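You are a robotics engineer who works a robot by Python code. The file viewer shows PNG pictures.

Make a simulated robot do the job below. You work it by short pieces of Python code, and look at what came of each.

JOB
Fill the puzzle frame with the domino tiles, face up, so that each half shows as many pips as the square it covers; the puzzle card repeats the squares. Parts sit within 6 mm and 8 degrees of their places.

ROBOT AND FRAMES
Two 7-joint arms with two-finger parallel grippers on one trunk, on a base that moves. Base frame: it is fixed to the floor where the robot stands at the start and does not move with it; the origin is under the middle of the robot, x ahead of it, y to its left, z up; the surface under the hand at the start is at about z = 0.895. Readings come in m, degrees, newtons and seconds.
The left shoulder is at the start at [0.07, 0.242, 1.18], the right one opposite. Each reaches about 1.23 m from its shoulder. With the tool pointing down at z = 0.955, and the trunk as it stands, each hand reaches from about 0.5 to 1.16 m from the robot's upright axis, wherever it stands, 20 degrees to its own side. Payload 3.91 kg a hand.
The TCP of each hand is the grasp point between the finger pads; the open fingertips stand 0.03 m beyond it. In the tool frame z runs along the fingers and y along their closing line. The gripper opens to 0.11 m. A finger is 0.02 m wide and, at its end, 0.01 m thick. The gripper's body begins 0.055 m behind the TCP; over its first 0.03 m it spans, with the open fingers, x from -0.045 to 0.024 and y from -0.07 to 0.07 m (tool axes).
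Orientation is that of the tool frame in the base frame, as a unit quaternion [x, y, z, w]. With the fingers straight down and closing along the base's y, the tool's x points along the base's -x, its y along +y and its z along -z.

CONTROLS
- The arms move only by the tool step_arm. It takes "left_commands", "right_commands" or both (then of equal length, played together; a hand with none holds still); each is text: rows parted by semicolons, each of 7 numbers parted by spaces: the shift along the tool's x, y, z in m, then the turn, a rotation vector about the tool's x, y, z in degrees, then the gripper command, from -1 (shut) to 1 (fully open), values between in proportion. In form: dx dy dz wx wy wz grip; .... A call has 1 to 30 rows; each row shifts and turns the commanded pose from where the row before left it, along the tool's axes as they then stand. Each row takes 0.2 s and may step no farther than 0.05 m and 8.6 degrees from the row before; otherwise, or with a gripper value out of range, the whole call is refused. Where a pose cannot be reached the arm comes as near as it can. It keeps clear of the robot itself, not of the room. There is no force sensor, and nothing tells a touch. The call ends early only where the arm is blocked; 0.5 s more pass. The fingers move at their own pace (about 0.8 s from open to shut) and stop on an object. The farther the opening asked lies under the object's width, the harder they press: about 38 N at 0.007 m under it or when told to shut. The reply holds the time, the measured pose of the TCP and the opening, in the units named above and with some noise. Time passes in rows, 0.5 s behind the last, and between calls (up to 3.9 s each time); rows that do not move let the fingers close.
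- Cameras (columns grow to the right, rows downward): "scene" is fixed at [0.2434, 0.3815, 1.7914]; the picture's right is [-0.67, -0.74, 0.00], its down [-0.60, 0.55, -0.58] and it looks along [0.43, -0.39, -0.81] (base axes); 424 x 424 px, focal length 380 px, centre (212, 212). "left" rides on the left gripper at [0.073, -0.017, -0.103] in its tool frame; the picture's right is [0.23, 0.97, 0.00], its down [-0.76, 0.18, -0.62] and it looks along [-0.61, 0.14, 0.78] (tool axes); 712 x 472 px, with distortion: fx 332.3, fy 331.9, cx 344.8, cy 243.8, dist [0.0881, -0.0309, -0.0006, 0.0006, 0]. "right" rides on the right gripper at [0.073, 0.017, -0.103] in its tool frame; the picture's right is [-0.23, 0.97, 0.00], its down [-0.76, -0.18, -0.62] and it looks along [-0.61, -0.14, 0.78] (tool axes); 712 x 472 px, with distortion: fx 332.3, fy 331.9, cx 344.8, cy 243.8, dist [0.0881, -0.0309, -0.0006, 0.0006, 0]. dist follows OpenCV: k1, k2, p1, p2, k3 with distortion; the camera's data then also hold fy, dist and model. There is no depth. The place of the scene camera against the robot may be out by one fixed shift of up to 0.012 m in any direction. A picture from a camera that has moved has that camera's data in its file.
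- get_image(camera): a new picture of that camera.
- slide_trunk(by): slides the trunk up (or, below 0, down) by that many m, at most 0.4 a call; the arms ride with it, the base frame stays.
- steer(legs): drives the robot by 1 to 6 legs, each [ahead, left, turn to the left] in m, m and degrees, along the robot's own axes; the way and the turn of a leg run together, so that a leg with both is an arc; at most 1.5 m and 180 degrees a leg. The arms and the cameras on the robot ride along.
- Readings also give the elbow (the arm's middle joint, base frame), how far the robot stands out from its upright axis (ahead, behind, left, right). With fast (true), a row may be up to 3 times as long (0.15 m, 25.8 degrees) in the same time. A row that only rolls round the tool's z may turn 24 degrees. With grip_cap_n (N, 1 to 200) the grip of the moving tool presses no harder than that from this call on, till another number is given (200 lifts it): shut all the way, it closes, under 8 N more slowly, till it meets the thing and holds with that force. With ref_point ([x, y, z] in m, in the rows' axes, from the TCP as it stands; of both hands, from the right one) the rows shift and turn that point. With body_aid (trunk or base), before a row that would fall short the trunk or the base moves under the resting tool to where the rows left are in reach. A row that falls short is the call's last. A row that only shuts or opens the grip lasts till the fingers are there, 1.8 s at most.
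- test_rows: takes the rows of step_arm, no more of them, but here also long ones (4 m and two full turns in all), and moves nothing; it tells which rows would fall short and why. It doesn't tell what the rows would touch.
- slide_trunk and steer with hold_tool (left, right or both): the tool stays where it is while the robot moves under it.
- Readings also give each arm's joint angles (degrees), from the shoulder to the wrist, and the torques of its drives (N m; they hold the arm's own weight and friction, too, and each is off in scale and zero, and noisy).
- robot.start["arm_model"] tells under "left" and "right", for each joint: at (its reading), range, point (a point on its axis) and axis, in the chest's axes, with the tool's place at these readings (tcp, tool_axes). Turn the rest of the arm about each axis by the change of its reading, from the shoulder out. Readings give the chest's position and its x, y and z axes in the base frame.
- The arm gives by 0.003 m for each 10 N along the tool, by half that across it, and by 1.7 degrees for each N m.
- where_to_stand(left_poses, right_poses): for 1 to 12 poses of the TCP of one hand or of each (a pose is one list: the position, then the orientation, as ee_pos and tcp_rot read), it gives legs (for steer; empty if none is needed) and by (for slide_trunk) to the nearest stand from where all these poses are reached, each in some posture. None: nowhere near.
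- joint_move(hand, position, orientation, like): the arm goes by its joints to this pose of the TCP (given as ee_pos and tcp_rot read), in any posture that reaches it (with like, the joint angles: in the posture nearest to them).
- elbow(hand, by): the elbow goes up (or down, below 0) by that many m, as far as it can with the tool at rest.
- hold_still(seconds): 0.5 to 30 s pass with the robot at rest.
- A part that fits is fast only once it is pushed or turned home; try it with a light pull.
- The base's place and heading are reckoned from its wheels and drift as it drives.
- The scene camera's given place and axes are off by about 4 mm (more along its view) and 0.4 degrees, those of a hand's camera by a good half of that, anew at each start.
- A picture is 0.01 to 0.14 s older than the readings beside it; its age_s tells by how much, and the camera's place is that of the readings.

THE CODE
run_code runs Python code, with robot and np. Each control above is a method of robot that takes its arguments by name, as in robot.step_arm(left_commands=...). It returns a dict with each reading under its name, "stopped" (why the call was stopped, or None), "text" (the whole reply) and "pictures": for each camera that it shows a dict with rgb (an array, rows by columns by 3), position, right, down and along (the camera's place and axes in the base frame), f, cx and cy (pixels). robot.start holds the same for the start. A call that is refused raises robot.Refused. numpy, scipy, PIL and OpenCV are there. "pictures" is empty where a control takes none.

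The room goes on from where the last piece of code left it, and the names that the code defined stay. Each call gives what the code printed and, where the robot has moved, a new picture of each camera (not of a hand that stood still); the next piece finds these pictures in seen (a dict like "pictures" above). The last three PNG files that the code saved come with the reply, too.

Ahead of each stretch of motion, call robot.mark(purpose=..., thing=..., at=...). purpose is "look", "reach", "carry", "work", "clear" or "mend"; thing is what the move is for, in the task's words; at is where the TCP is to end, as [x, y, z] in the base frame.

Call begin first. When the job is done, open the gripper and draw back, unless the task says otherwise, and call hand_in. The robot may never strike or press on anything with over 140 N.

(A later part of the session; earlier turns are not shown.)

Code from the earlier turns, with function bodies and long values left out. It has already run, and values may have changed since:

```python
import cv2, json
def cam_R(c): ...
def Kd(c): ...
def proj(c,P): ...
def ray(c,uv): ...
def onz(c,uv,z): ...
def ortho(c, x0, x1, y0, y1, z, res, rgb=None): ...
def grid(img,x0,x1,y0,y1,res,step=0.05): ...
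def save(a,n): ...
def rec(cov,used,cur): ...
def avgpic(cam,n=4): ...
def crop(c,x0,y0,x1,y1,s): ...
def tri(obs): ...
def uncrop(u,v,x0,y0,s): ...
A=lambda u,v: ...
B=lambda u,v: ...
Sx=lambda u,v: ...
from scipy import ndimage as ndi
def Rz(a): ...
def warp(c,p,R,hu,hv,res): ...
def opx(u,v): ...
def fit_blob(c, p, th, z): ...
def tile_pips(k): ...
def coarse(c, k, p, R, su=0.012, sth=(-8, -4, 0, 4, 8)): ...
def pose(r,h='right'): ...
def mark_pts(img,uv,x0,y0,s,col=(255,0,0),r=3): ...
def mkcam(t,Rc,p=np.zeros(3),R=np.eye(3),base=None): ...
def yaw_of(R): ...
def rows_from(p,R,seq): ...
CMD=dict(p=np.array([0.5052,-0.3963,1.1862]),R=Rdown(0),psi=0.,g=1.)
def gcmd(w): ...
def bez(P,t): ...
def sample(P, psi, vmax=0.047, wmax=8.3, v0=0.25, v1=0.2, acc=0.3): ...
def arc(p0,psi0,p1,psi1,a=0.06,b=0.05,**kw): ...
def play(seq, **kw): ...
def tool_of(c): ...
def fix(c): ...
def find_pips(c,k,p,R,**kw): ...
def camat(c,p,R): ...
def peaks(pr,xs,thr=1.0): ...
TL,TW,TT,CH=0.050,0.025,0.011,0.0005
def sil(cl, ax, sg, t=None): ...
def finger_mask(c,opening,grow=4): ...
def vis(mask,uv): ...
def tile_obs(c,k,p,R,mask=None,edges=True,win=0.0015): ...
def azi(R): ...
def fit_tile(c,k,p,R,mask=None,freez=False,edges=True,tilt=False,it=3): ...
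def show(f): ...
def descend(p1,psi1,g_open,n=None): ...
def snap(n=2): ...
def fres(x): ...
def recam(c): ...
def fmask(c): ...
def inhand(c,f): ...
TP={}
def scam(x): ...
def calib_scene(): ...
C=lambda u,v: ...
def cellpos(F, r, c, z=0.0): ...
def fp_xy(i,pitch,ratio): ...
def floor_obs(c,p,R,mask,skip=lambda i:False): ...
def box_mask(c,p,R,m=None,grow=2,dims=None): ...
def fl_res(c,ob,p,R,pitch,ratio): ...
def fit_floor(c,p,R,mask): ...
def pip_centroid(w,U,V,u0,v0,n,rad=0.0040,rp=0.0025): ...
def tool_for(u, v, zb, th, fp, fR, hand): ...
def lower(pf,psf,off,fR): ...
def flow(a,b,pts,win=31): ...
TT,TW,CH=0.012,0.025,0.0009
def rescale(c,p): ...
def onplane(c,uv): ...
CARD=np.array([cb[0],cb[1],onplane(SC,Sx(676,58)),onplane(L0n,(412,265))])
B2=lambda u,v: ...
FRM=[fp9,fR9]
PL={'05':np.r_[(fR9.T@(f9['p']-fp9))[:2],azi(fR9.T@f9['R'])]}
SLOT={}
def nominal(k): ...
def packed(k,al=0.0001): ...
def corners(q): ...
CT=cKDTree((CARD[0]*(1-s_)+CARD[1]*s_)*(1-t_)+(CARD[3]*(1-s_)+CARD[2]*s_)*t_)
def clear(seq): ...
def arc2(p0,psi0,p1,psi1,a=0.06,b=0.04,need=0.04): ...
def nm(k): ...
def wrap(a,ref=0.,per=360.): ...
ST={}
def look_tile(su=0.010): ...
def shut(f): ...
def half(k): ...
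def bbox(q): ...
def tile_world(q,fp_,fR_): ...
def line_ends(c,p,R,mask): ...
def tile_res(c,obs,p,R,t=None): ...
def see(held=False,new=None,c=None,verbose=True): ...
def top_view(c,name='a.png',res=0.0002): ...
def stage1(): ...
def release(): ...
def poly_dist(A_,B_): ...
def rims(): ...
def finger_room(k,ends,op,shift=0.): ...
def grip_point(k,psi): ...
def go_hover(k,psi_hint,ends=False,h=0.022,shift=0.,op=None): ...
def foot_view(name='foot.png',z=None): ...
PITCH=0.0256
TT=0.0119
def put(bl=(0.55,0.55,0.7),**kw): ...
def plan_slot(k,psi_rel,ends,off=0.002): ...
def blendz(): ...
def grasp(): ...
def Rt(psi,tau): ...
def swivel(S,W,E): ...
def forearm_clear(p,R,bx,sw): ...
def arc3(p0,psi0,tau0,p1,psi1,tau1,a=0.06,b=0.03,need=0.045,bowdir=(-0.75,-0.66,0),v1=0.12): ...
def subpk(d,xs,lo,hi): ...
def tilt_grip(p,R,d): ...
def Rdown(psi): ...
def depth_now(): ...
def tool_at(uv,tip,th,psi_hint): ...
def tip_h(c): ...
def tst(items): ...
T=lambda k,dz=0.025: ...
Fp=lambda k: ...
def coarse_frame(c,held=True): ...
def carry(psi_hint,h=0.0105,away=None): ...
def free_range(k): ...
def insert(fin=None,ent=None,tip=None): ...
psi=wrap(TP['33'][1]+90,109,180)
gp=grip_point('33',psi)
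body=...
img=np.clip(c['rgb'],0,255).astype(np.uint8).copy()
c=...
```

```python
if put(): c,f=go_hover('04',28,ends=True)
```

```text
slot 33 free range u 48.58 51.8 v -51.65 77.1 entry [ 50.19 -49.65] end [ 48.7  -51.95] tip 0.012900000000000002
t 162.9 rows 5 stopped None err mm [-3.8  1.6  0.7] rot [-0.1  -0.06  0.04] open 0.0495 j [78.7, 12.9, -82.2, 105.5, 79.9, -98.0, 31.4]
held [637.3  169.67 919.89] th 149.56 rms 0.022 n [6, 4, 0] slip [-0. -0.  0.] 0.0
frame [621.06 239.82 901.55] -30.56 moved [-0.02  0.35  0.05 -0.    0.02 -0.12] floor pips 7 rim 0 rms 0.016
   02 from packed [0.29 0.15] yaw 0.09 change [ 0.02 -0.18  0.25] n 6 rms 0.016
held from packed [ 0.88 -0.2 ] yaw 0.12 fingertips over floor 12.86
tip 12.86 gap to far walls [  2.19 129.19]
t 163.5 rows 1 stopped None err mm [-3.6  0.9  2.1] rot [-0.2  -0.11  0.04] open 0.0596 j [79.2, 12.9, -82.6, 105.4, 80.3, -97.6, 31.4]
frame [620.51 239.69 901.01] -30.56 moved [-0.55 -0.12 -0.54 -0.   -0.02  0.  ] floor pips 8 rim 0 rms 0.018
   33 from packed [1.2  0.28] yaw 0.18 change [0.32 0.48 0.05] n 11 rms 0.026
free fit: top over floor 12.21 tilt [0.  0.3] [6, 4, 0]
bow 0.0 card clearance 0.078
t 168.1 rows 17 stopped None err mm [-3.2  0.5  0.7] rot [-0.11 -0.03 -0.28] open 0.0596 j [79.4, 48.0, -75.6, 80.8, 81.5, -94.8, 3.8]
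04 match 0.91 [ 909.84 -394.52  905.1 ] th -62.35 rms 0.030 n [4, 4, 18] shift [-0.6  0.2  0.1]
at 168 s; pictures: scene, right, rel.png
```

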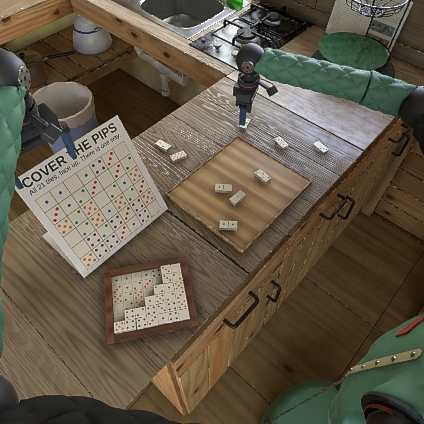

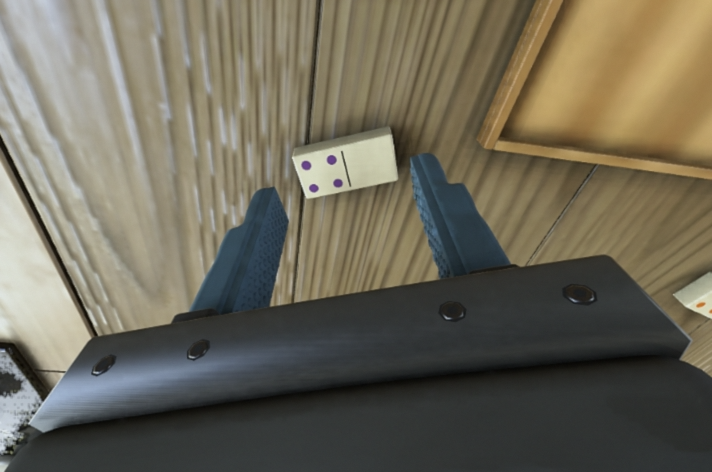

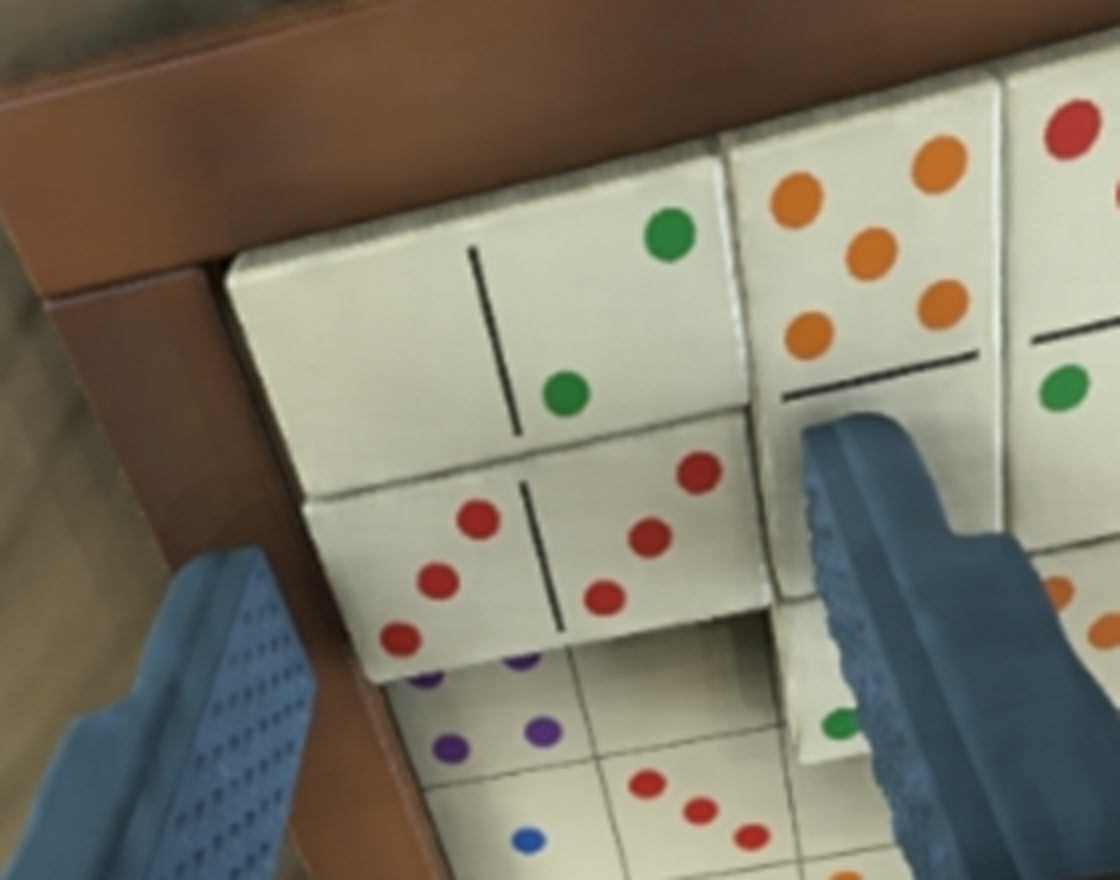

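```python
def rim_obs(c,fp_,fR_,m,pl):
    w,U,V=warp(c,fp_,fR_,0.084,0.097,0.0002); g=w[...,1]; us=U[0];vs=V[:,0]; cl=fR_.T@(c['position']-fp_); out=[]
    for ax,e,hs in((0,3*PITCH,3.5*PITCH),(1,3.5*PITCH,3*PITCH)):
        for sg in(1,-1):
            if cl[ax]*sg>e-0.01: continue
            for s0 in np.arange(-hs+PITCH/4,hs,PITCH/2):
                f=lambda x,s=s0:proj(c,fp_+fR_@(np.array([sg*x,s,0]) if ax==0 else np.array([s,sg*x,0])))
                if not all(vis(m,f(x,s)) for x in(e-0.002,e+0.001) for s in(s0-0.002,s0+0.002)): continue
                if ax==0: pr=g[abs(vs-s0)<0.002].mean(0); xs=us*sg
                else: pr=g[:,abs(us-s0)<0.002].mean(1); xs=vs*sg
                o=np.argsort(xs); q=subpk(-ndi.gaussian_filter1d(pr[o],1.2,order=1),xs[o],e-0.0015,e+0.0012)
                if q and q[1]>4: out.append((ax,sg,e-0.00025,f(q[0])))
    return out
def rim_res(c,ro,p,R):
    cl=R.T@(c['position']-p); D=ray(c,[o[3] for o in ro])@R; Q=cl+D*(-cl[2]/D[:,2])[:,None]
    return np.array([(q[o[0]]*o[1]-o[2])*1000*0.4 for o,q in zip(ro,Q)])
if grasp(): c=carry(59.6); top_view(c)
```

```text
t 169.2 rows 4 stopped None err mm [-3.7 -0.2  1.5] rot [-0.11 -0.03 -0.21] open 0.0596 j [78.8, 48.3, -77.3, 80.9, 81.5, -92.6, 3.9]
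before closing [ 911.28 -393.62  904.73] th -62.42 rms 0.028 n [4, 4, 18] [-1.7   0.12 25.27]
t 170.4 rows 1 stopped None err mm [-3.7  1.   1.4] rot [-0.11 -0.03 -0.21] open 0.0495 j [78.8, 48.2, -77.2, 80.8, 81.4, -92.6, 3.9]
in hand [ 910.86 -393.96  905.2 ] th -62.35 rms 0.019 n [2, 4, 12] [-1.170e+00  2.000e-02  2.481e+01]
slot 04 free range u 49.36 51.8 v -26.59 77.1 entry [ 50.58 -24.59] end [ 48.7  -26.85] tip 0.012900000000000002
bow 0.0 card clearance 0.064
t 175.1 rows 18 stopped None err mm [-5.4  1.   0.5] rot [ 0.11 -0.2   0.14] open 0.0491 j [79.9, 10.6, -82.0, 102.1, 80.8, -97.8, 30.3]
coarse [0.7 0.2 0. ] 0.114 62
held [652.31 192.71 929.99] th -30.36 rms 0.039 n [4, 4, 0] slip [-0.   -0.01  0.  ] 0.04
frame [621.61 239.35 901.63] -30.57 moved [-0.21 -0.37  0.23 -0.17  0.1  -0.17] floor pips 4 rim 4 rms 0.019
held from packed [1.46 2.22] yaw 0.21 fingertips over floor 23.08
at 175 s; pictures: scene, right, a.png
```

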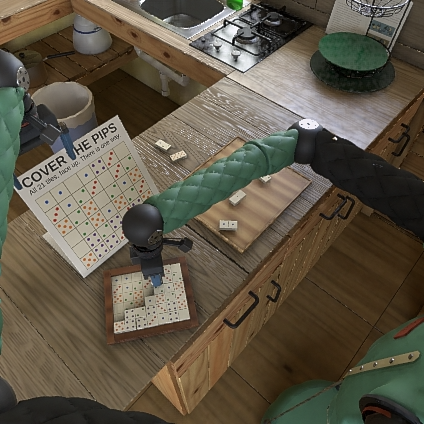

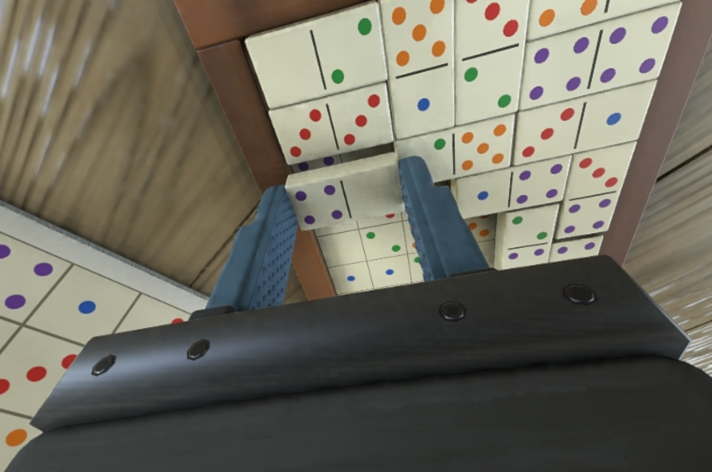

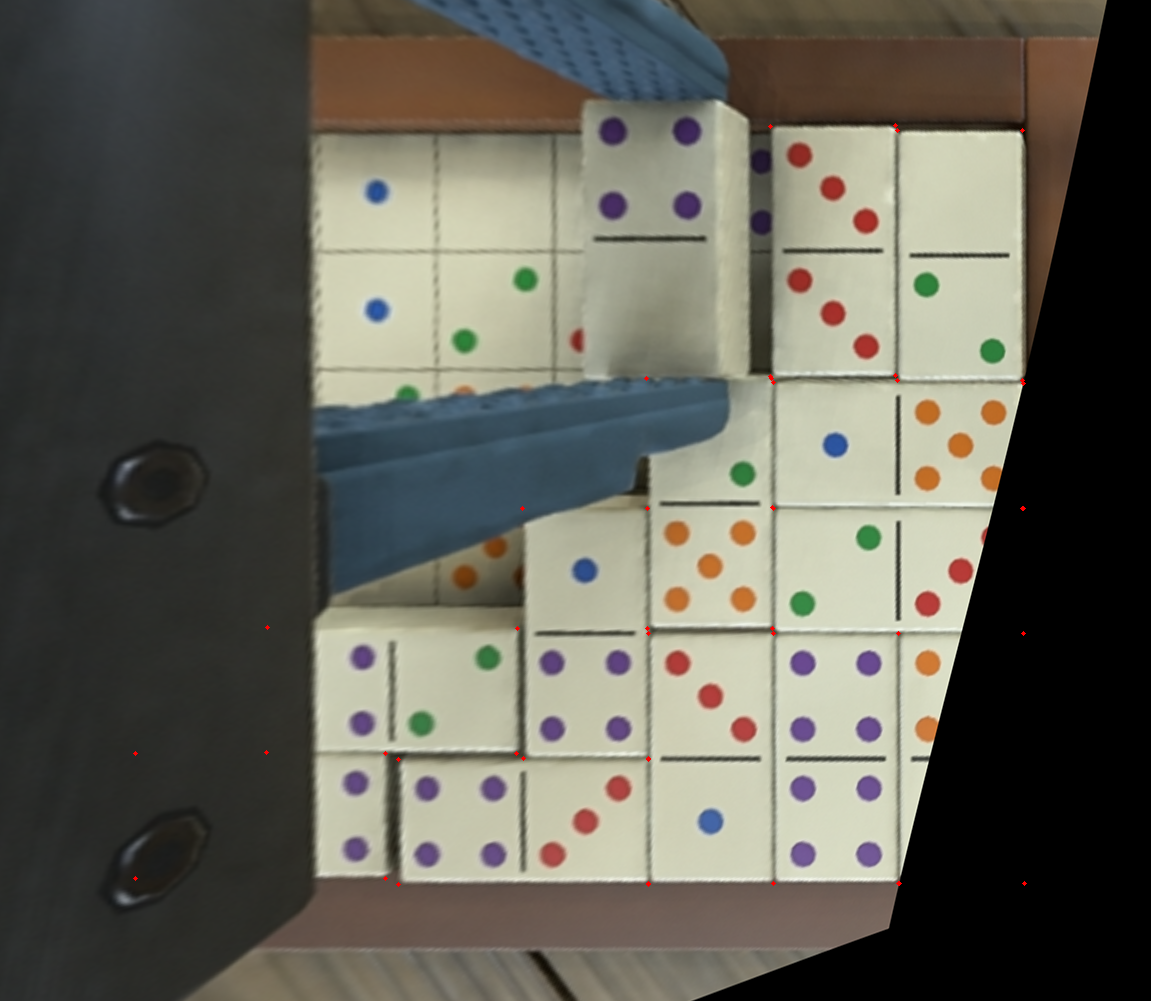

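```python
if put(): c,f=go_hover('03',-7)
```

```text
slot 04 free range u 49.4 51.8 v -26.42 77.1 entry [ 50.6  -24.42] end [ 48.7  -26.85] tip 0.012900000000000002
t 176.6 rows 5 stopped None err mm [-2.9 -1.8 -0.5] rot [ 0.11 -0.2   0.35] open 0.0491 j [79.2, 10.9, -82.4, 102.4, 80.1, -97.3, 30.3]
held [650.26 191.27 919.65] th -30.60 rms 0.041 n [4, 4, 0] slip [-0.    0.01  0.  ] -0.03
frame [620.89 240.31 901.66] -30.74 moved [-0.46  0.86  0.19 -0.01  0.   -0.17] floor pips 3 rim 4 rms 0.019
   33 from packed [1.16 0.05] yaw 0.2 change [-0.06 -0.41  0.03] n 8 rms 0.023
held from packed [ 1.61 -0.36] yaw 0.14 fingertips over floor 12.7
tip 12.7 gap to far walls [  1.46 104.24]
t 177.5 rows 1 stopped None err mm [-3.3 -0.5 -0.5] rot [ 0.04  0.16 -0.16] open 0.0594 j [79.2, 10.9, -82.4, 102.2, 80.2, -97.4, 30.7]
frame [620.01 240.14 901.65] -30.28 moved [-0.88 -0.17 -0.01 -0.01 -0.14  0.46] floor pips 8 rim 4 rms 0.021
   25 from packed [-0.14  0.58] yaw 0.1 change [-0.87  0.73 -0.08] n 8 rms 0.022
   14 from packed [0.05 0.62] yaw 0.4 change [0.04 0.82 0.24] n 9 rms 0.017
   04 from packed [3.06 0.11] yaw -0.09 change [ 1.45  0.47 -0.24] n 9 rms 0.016
free fit: top over floor 11.81 tilt [-0.3  0. ] [4, 4, 0]
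bow 0.0 card clearance 0.106
t 182.8 rows 19 stopped None err mm [-2.2  1.6  1. ] rot [ 0.11 -0.12  0.02] open 0.0343 j [71.9, 76.6, -72.3, 113.7, 85.8, -91.3, 43.7]
03 match 0.91 [ 658.54 -499.05  905.11] th 172.00 rms 0.025 n [3, 4, 18] shift [-1.1 -0.8  0.1]
at 183 s; pictures: scene, right, rel.png
```

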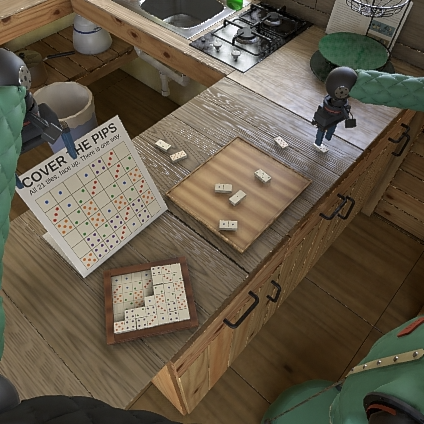

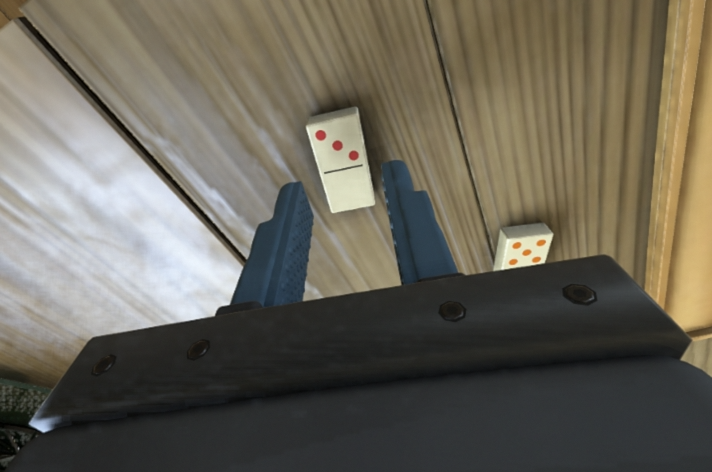

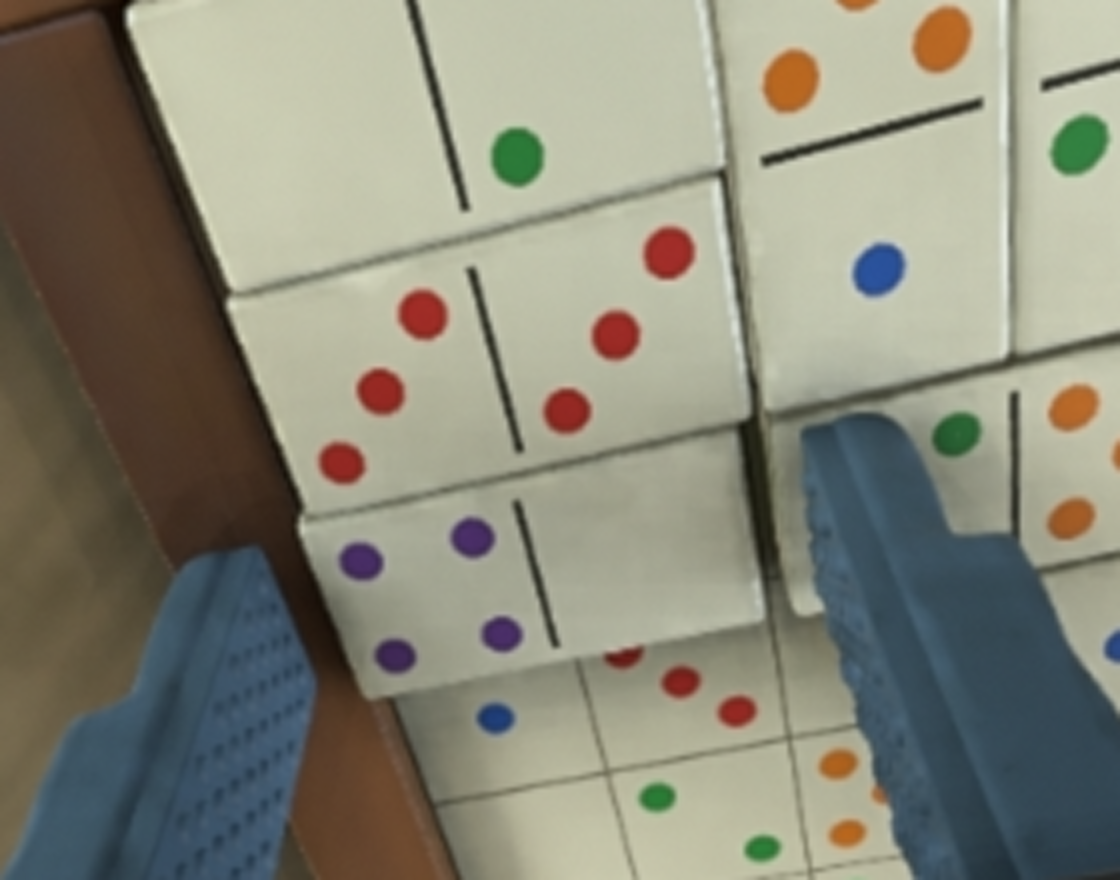

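```python
if grasp(): c=carry(149.6)
```

```text
t 183.9 rows 4 stopped None err mm [-4.6  0.7  2.1] rot [0.   0.   0.09] open 0.0343 j [69.7, 76.8, -73.0, 113.7, 84.4, -88.9, 44.0]
before closing [ 660.77 -497.28  906.05] th 172.09 rms 0.027 n [3, 4, 18] [-1.96  2.07 23.96]
NOT CLOSED
at 184 s; pictures: scene, right
```

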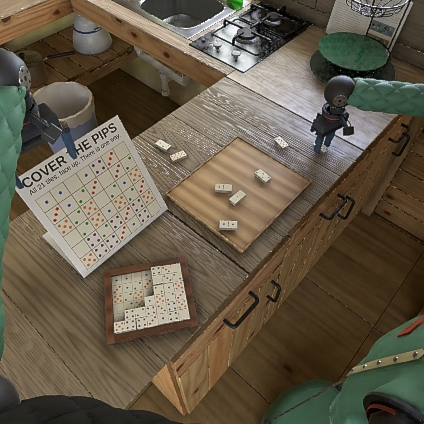

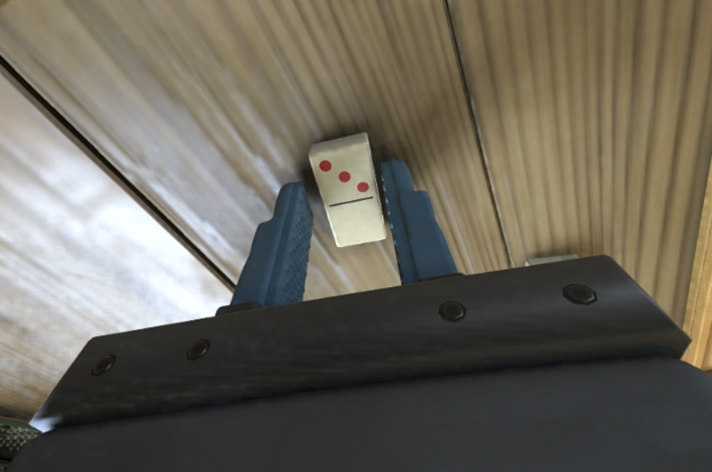

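```python
def _grasp():
    k=ST['k'];p,th=TP[k]; psi=wrap(th+(90 if ST['ends'] else 0),CMD['psi'],180); gp=grip_point(k,psi)
    robot.mark(purpose='reach',thing=nm(k),at=gp.round(4).tolist())
    p0_,ps0=CMD['p'],CMD['psi']
    play([(p0_+(gp-p0_)*np.array([sh,sh,sz]),ps0+(psi-ps0)*sh,CMD['g']) for sh,sz in((0.7,0.3),(1,0.68),(1,0.93),(1,1))])
    c=snap(1); f=fit_tile(c,k,p,Rz(th),fmask(c),freez=True); h=inhand(c,f); print('before closing',show(f),(h[0]*1000).round(2)); ST['f']=f
    ok=abs(h[0][0]-ST['shift'])<0.004 and abs(h[0][1])<0.003 and 0.0225<h[0][2]<0.0261
    if not ok: print('NOT CLOSED'); TP[k]=(f['p'],f['th']); return False
    return shut(f)
def shut(f):
    k=ST['k']; wd=TL if ST['ends'] else TW
    r=play([(CMD['p'],CMD['psi'],gcmd(wd-0.007))],grip_cap_n=12)
    if abs(r['right_opening']-wd+0.0007)>0.0012: print('BAD OPENING'); return False
    c=snap(2); y=c['tR'][:,1]; p=f['p']-y*(y@(f['p']-c['tp']))
    f=fit_tile(c,k,p,f['R'],fmask(c),freez=True); ST['hand']=inhand(c,f); print('in hand',show(f),(ST['hand'][0]*1000).round(2)); return True
if shut(ST['f']): c=carry(149.6)
```

```text
t 185.1 rows 1 stopped None err mm [-4.1  0.3  2.4] rot [-0.11  0.01  0.09] open 0.0244 j [69.7, 76.8, -73.0, 113.6, 84.4, -88.9, 44.0]
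in hand [ 660.43 -499.26  905.63] th 172.30 rms 0.029 n [3, 4, 10] [-1.9   0.06 24.37]
slot 03 free range u 23.54 51.8 v -1.23 77.1 entry [25.6   0.77] end [23.6  -1.75] tip 0.012900000000000002
bow 0.0 card clearance 0.111
t 190.9 rows 23 stopped None err mm [-4.   1.6  1.4] rot [-0.2 -0.3  0.1] open 0.0243 j [81.7, 7.1, -84.1, 99.6, 81.7, -96.1, -57.9]
coarse [0. 0. 0.] 0.138 52
held [643.45 227.46 930.55] th -30.34 rms 0.023 n [3, 4, 0] slip [-0.01  0.01  0.  ] 0.06
frame [621.44 239.61 902.04] -30.56 moved [ 0.46 -0.13  0.52  0.12  0.25 -0.16] floor pips 15 rim 9 rms 0.020
held from packed [1.38 2.47] yaw 0.22 fingertips over floor 23.01
at 191 s; pictures: scene, right
```

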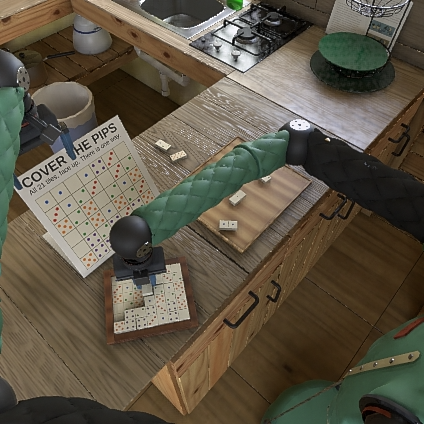

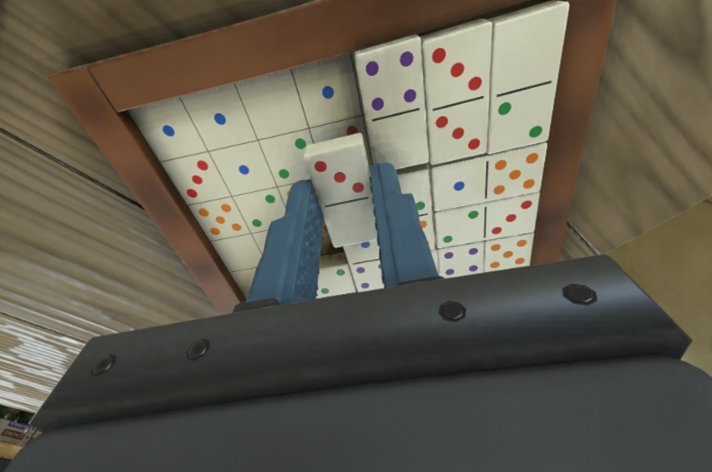

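```python
if put(): c,f=go_hover('55',79)
```

```text
slot 03 free range u 23.6 51.8 v -1.23 77.1 entry [25.6   0.77] end [23.6  -1.75] tip 0.012900000000000002
t 192.2 rows 5 stopped None err mm [-4.6  0.2  1.4] rot [-0.2  -0.3   0.17] open 0.0243 j [81.1, 7.3, -84.5, 100.0, 81.1, -95.8, -57.7]
held [640.7  226.13 920.09] th -30.56 rms 0.022 n [3, 4, 0] slip [-0.  0.  0.] 0.0
frame [621.21 239.88 900.88] -30.75 moved [ 0.02  0.2  -0.8   0.01  0.07 -0.19] floor pips 16 rim 9 rms 0.019
   14 from packed [-0.08  0.56] yaw 0.05 change [-0.2  -0.11 -0.3 ] n 6 rms 0.024
held from packed [ 0.07 -0.11] yaw 0.19 fingertips over floor 13.73
tip 13.73 gap to far walls [28.09 78.88]
t 193.0 rows 1 stopped None err mm [-4.4 -0.2  1.1] rot [-0.2  -0.3   0.17] open 0.0342 j [81.1, 7.4, -84.5, 100.0, 81.1, -95.8, -57.7]
frame [621.06 240.47 901.18] -30.75 moved [-0.15  0.6   0.3   0.06 -0.07 -0.  ] floor pips 14 rim 8 rms 0.018
   03 from packed [-0.02  0.05] yaw -0.12 change [-0.08  0.16 -0.31] n 8 rms 0.020
free fit: top over floor 10.40 tilt [1.8 2.5] [3, 4, 0]
bow 0.08 card clearance 0.047
t 196.4 rows 15 stopped None err mm [-3.3  1.   3.3] rot [ 0.16 -0.02  0.12] open 0.0342 j [82.0, 27.5, -78.4, 75.2, 80.7, -95.2, -32.4]
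55 match 0.88 [ 947.14 -122.99  904.02] th -101.93 rms 0.023 n [10, 4, 18] shift [ 0.1  1.2 -1. ]
at 196 s; pictures: scene, right, rel.png
```

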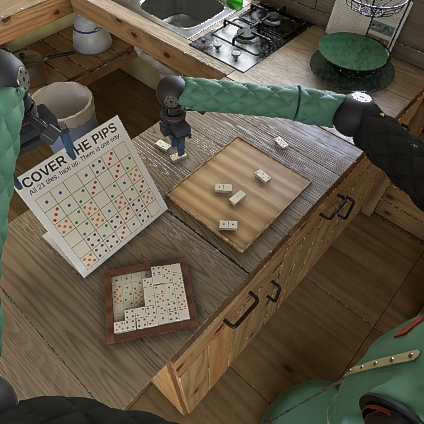

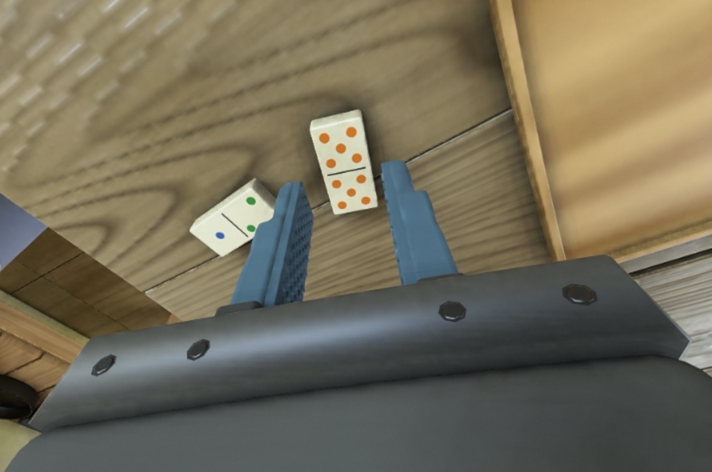

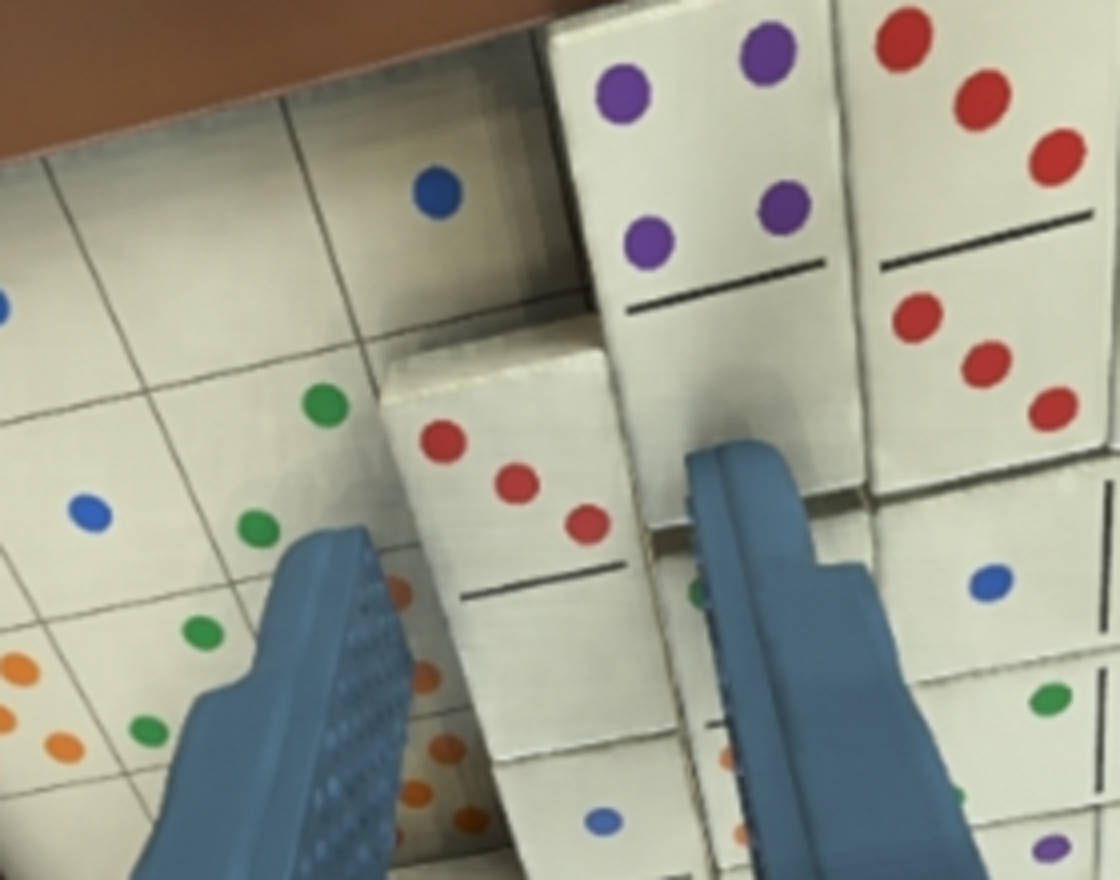

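```python
if grasp(): c=carry(149.6)
```

```text
t 197.6 rows 4 stopped None err mm [-2.9  0.3  0.9] rot [ 0.07 -0.09  0.16] open 0.0342 j [80.4, 27.3, -79.2, 74.8, 79.7, -93.3, -32.1]
before closing [ 947.01 -123.15  904.41] th -102.02 rms 0.027 n [10, 4, 18] [ 0.18  0.09 25.05]
t 198.8 rows 1 stopped None err mm [-3.3  1.7  3.8] rot [0.   0.   0.16] open 0.0243 j [80.5, 27.3, -79.2, 74.7, 79.7, -93.4, -32.2]
in hand [ 947.16 -122.88  903.68] th -101.91 rms 0.024 n [10, 4, 9] [-0.1   0.   25.78]
slot 55 free range u -0.29 51.8 v 23.84 77.1 entry [ 1.71 25.84] end [-1.5  23.35] tip 0.012900000000000002
bow 0.08 card clearance 0.043
t 202.3 rows 15 stopped None err mm [-4.3  2.1  0.9] rot [-0.09 -0.33 -0.18] open 0.0242 j [81.4, 3.4, -84.1, 97.2, 81.1, -96.3, -56.6]
coarse [ 1.5 -1.4  0. ] 0.111 66
held [635.69 261.26 929.07] th -30.38 rms 0.020 n [9, 4, 0] slip [ 0.03 -0.02  0.  ] 0.02
frame [621.83 238.63 900.39] -30.26 moved [-0.76  0.22 -1.06  0.12  0.41  0.14] floor pips 14 rim 8 rms 0.022
   25 from packed [-0.07 -0.2 ] yaw -0.01 change [ 0.06 -0.78 -0.11] n 12 rms 0.021
   24 from packed [1.2  0.85] yaw -0.03 change [-0.04  0.04  0.25] n 4 rms 0.054
held from packed [1.86 3.13] yaw -0.12 fingertips over floor 24.51
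at 202 s; pictures: scene, right
```

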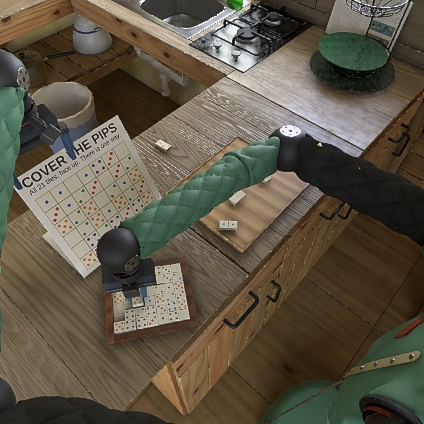

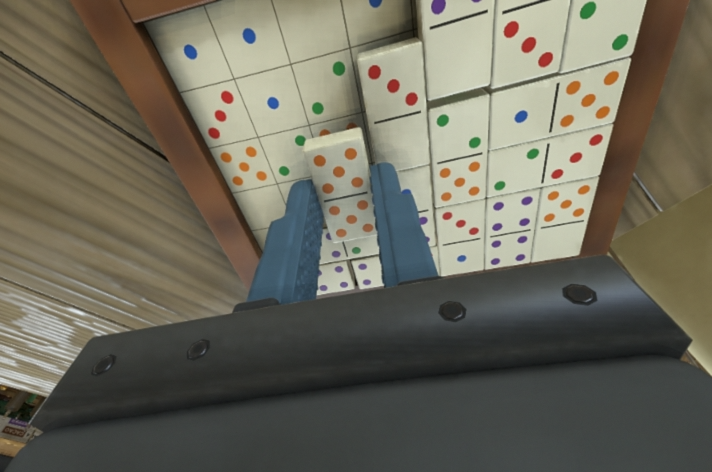

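```python
if put(): c,f=go_hover('22',178)
for s in(-0.012,-0.008,0.008,0.012): print(s,finger_room('00',False,0.032,s))
```

```text
slot 55 free range u -0.44 51.8 v 23.84 77.1 entry [ 1.56 25.84] end [-1.5  23.35] tip 0.012900000000000002
t 203.6 rows 5 stopped None err mm [-4.  -0.3  0.7] rot [-0.09 -0.33  0.18] open 0.0242 j [80.8, 3.7, -84.7, 97.7, 80.4, -95.9, -56.9]
held [632.03 260.2  918.22] th -30.25 rms 0.017 n [9, 4, 0] slip [0.   0.01 0.  ] 0.01
frame [621.12 239.8  901.12] -30.58 moved [-0.31  0.5  -0.    0.04  0.01 -0.32] floor pips 15 rim 9 rms 0.020
   45 from packed [0.42 2.17] yaw -0.55 change [-0.83  0.03 -0.22] n 1 rms 0.003
   24 from packed [0.18 0.62] yaw -0.55 change [-1.02 -0.23 -0.52] n 5 rms 0.024
   03 from packed [-0.06 -0.12] yaw 0.14 change [ 0.01 -0.17  0.29] n 7 rms 0.013
held from packed [ 0.38 -0.26] yaw 0.33 fingertips over floor 12.89
tip 12.89 gap to far walls [52.85 53.87]
t 204.2 rows 1 stopped None err mm [-5.5  0.7  0.9] rot [-0.2  -0.3   0.18] open 0.0345 j [80.8, 3.7, -84.7, 97.8, 80.4, -95.9, -56.8]
frame [622.06 239.63 901.08] -30.62 moved [ 0.94 -0.17 -0.05  0.11  0.01 -0.04] floor pips 15 rim 8 rms 0.020
   34 from packed [ 0.11 -0.17] yaw 0.32 change [0.11 0.04 0.27] n 4 rms 0.021
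   55 from packed [ 0.24 -0.03] yaw 0.18 change [-0.13  0.23 -0.15] n 15 rms 0.017
free fit: top over floor 11.91 tilt [ 0.1 -0. ] [10, 4, 0]
bow 0.0 card clearance 0.12
t 208.3 rows 15 stopped None err mm [-2.8  1.5  1.9] rot [ 0.11 -0.23  0.08] open 0.0345 j [80.1, 55.5, -79.4, 115.3, 85.3, -94.0, -119.1]
22 match 0.93 [ 700.89 -260.17  911.35] th 177.88 rms 0.019 n [4, 4, 18] shift [-2.9  0.9 -1. ]
-0.012 0.004881504696538396
-0.008 0.0018519394883612943
0.008 0.0014731505436825058
0.012 0.0014731505436825056
at 208 s; pictures: scene, right, rel.png
```

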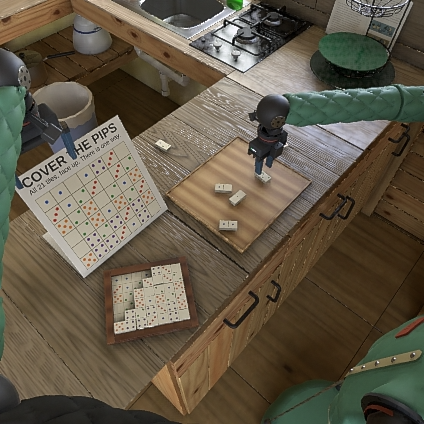

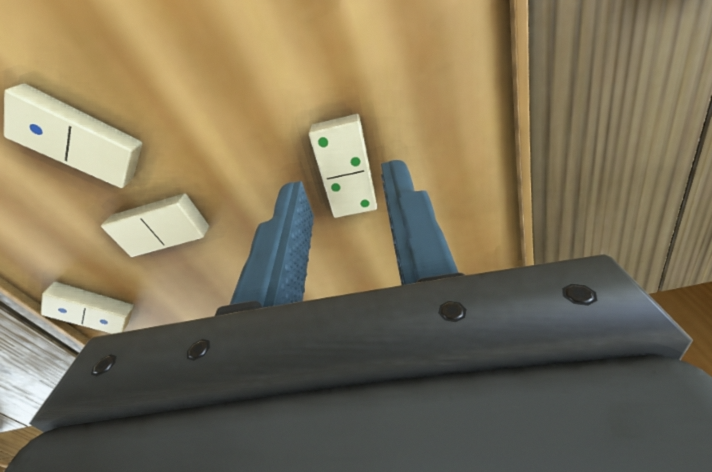

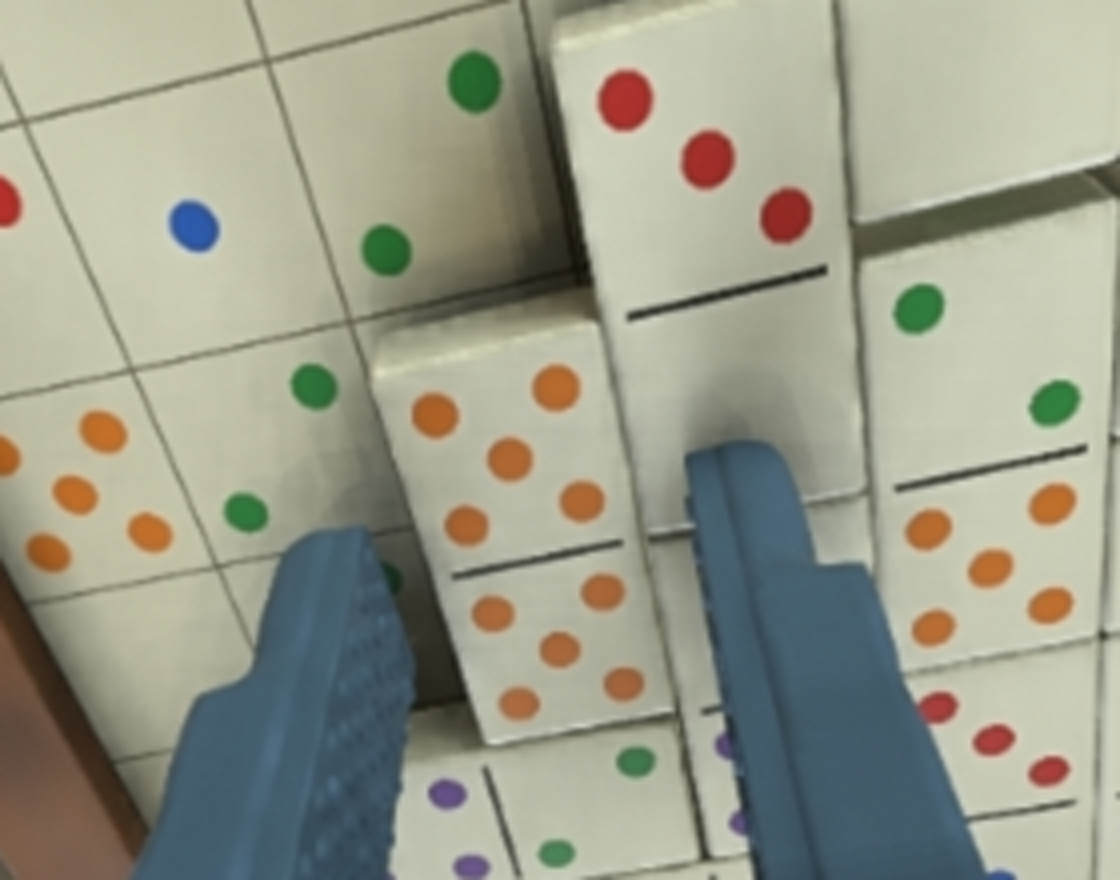

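```python
if grasp(): c=carry(149.6)
```

```text
t 209.6 rows 4 stopped None err mm [-3.8  2.1  1.2] rot [ 0.11 -0.23  0.17] open 0.0345 j [79.2, 55.7, -81.6, 115.5, 83.7, -91.6, -118.9]
before closing [ 701.37 -260.59  911.95] th 177.76 rms 0.033 n [4, 4, 18] [ 0.49  0.4  24.08]
t 210.8 rows 1 stopped None err mm [-3.6  2.2  1.5] rot [-0.   -0.23  0.17] open 0.0246 j [79.3, 55.6, -81.5, 115.4, 83.7, -91.8, -118.9]
in hand [ 701.01 -260.13  911.65] th 177.84 rms 0.019 n [4, 4, 9] [ 0.12 -0.05 24.38]
slot 22 free range u -1.31 51.8 v 48.4 77.1 entry [ 0.69 50.45] end [-1.5  48.45] tip 0.012900000000000002
bow 0.0 card clearance 0.104
t 215.0 rows 16 stopped None err mm [-4.6  1.3  1.2] rot [-0.06 -0.22  0.34] open 0.0245 j [81.8, 1.3, -84.3, 93.6, 81.3, -95.9, -58.7]
coarse [ 0.4 -0.3  0. ] 0.124 75
held [647.57 282.72 930.17] th 149.74 rms 0.022 n [3, 4, 0] slip [ 0.06 -0.06  0.  ] 0.14
frame [621.56 239.38 900.28] -30.86 moved [-0.26  0.02 -0.87  0.14  0.21 -0.46] floor pips 11 rim 7 rms 0.021
   45 from packed [0.4  2.28] yaw -0.87 change [ 0.08  0.12 -0.28] n 10 rms 0.034
   14 from packed [-0.08 -0.19] yaw -0.02 change [-0.06 -0.74  0.07] n 10 rms 0.024
held from packed [1.47 2.1 ] yaw 0.59 fingertips over floor 24.26
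at 215 s; pictures: scene, right
```

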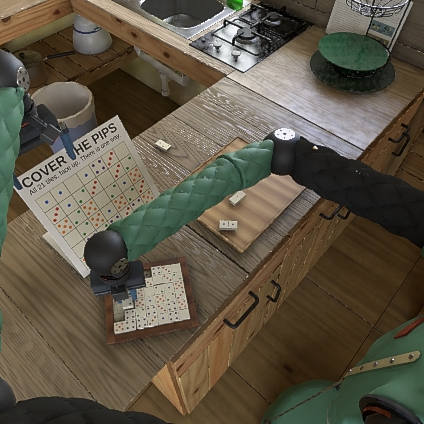

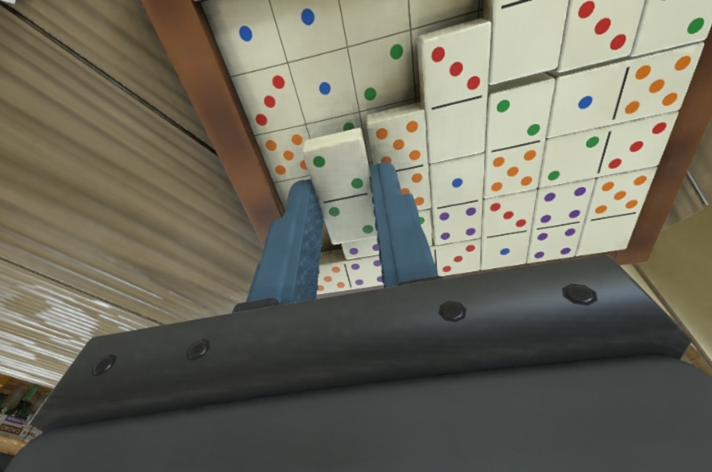

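```python
FYAW=-30.55
_put=put
def put(**kw):
    FRM[1]=Rz(0.5*(FYAW-azi(FRM[1])))@FRM[1]; return _put(**kw)
if put(): c,f=go_hover('00',183,ends=True); foot_view()
```

```text
slot 22 free range u -1.33 51.8 v 48.41 77.1 entry [ 0.67 50.45] end [-1.5  48.45] tip 0.012900000000000002
t 216.4 rows 5 stopped None err mm [-3.7  1.3  0.7] rot [-0.25 -0.05  0.42] open 0.0245 j [81.1, 1.3, -84.8, 93.7, 80.7, -95.4, -58.2]
held [644.98 281.88 919.43] th 149.29 rms 0.022 n [3, 4, 0] slip [-0. -0.  0.] -0.0
frame [620.81 238.93 900.89] -30.79 moved [-0.66 -0.57 -0.01  0.07 -0.05 -0.09] floor pips 12 rim 7 rms 0.018
   45 from packed [-0.02  2.25] yaw -0.35 change [-0.42 -0.03  0.52] n 5 rms 0.022
   24 from packed [-0.21  0.65] yaw -0.34 change [-0.33 -0.05  0.11] n 1 rms 0.001
   55 from packed [-0.11 -0.21] yaw 0.05 change [-0.36 -0.19 -0.13] n 6 rms 0.013
held from packed [0.2  0.85] yaw 0.08 fingertips over floor 12.84
tip 12.84 gap to far walls [53.08 27.76]
t 217.1 rows 1 stopped None err mm [-4.2  1.1  0.6] rot [-0.36 -0.02 -0.17] open 0.0343 j [81.1, 1.3, -84.8, 93.7, 80.7, -95.5, -57.6]
frame [621.35 238.98 900.89] -30.29 moved [ 0.54  0.05  0.01  0.08 -0.04  0.5 ] floor pips 12 rim 6 rms 0.018
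   45 from packed [0.03 2.22] yaw -0.08 change [ 0.05 -0.02  0.26] n 6 rms 0.028
   24 from packed [-0.03  0.66] yaw 0.0 change [0.18 0.01 0.35] n 9 rms 0.019
   22 from packed [0.17 0.63] yaw -0.45 change [-0.03 -0.22 -0.54] n 9 rms 0.015
free fit: top over floor 11.89 tilt [ 0.1 -0.2] [4, 4, 0]
bow 0.0 card clearance 0.106
t 220.8 rows 13 stopped None err mm [-4.5  2.3  2.2] rot [0.   0.   0.03] open 0.0594 j [80.4, 44.5, -80.5, 115.2, 84.3, -95.1, -113.4]
00 match 0.93 [ 694.56 -143.61  911.32] th -86.91 rms 0.012 n [0, 4, 18] shift [-2.3 -0.4  0.6]
at 221 s; pictures: scene, right, rel.png, foot.png
```

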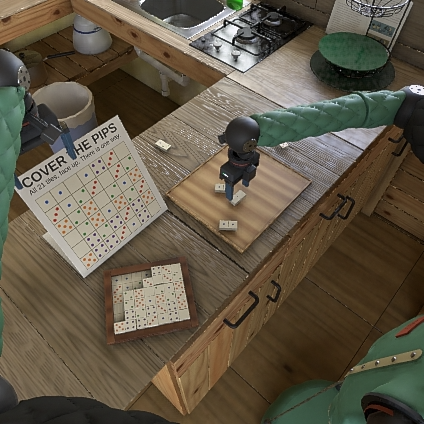

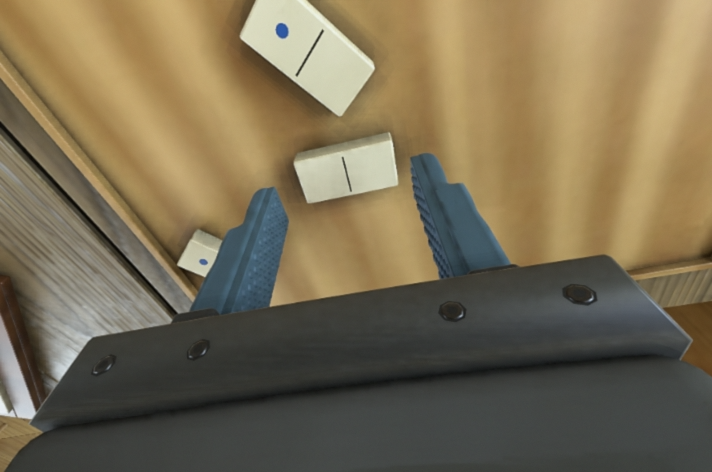

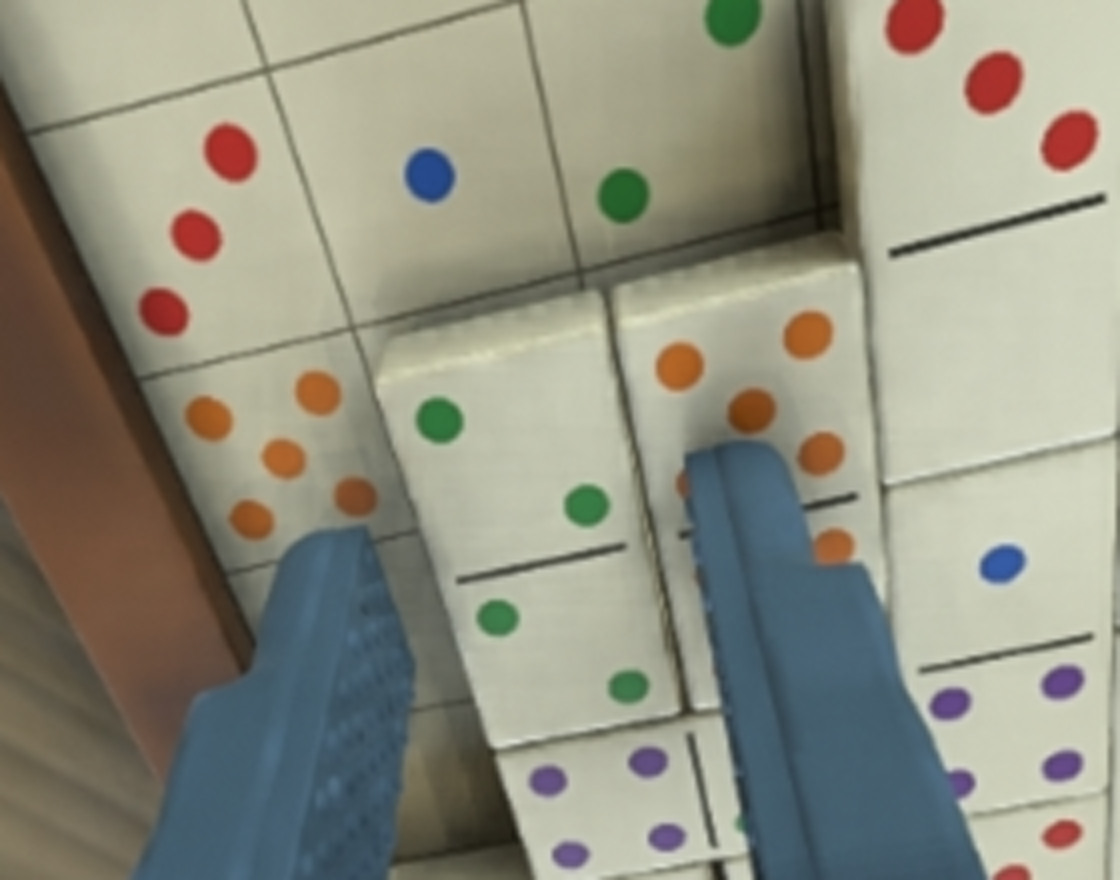

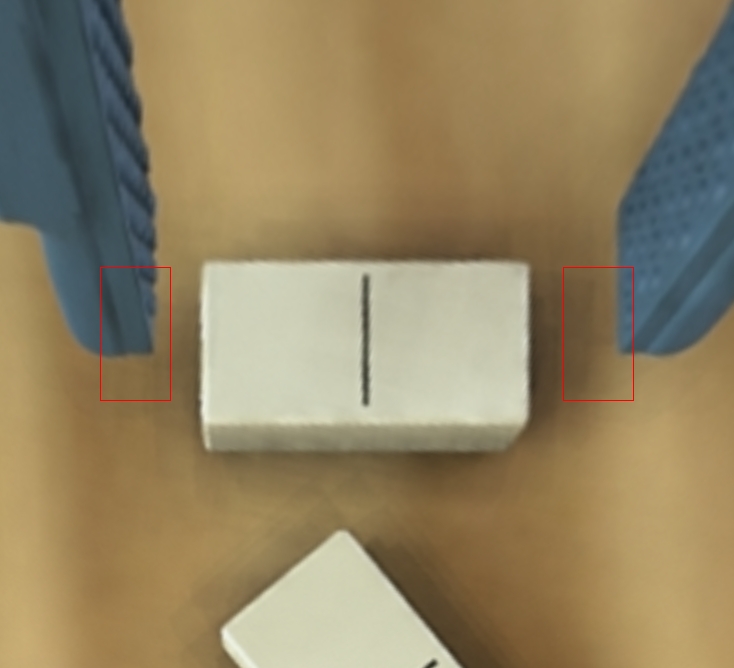

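```python
if grasp(): c=carry(59.5); top_view(c)
```

```text
t 221.9 rows 4 stopped None err mm [-3.   2.2  1.4] rot [0.   0.   0.01] open 0.0594 j [79.6, 44.7, -82.2, 115.3, 82.8, -93.2, -113.4]
before closing [ 694.06 -143.96  911.17] th -87.00 rms 0.038 n [0, 4, 18] [-0.52  0.32 24.85]
t 223.5 rows 1 stopped None err mm [-3.9  1.4  1.8] rot [-0.11 -0.    0.01] open 0.0492 j [79.5, 44.7, -82.2, 115.2, 83.0, -93.4, -113.4]
in hand [ 694.6  -143.68  912.07] th -86.84 rms 0.016 n [0, 4, 12] [ 0.04  0.07 23.94]
slot 00 free range u -26.68 51.8 v 74.28 77.1 entry [-24.6   75.69] end [-26.6   73.55] tip 0.012900000000000002
bow 0.0 card clearance 0.107
t 228.3 rows 19 stopped None err mm [-5.5  0.9  0.4] rot [-0.06  0.1   0.12] open 0.0492 j [79.4, -2.6, -81.8, 90.8, 78.7, -98.5, 32.1]
coarse [ 1.5 -0.3  0. ] 0.064 43
held [638.61 317.03 930.38] th 149.42 rms 0.001 n [0, 4, 0] slip [ 0.01 -0.01  0.  ] -0.03
frame [622.71 238.66 901.86] -30.66 moved [-0.15 -0.37  0.94 -0.03  0.06 -0.11] floor pips 8 rim 11 rms 0.024
held from packed [0.29 1.95] yaw 0.08 fingertips over floor 22.52
at 228 s; pictures: scene, right, a.png
```

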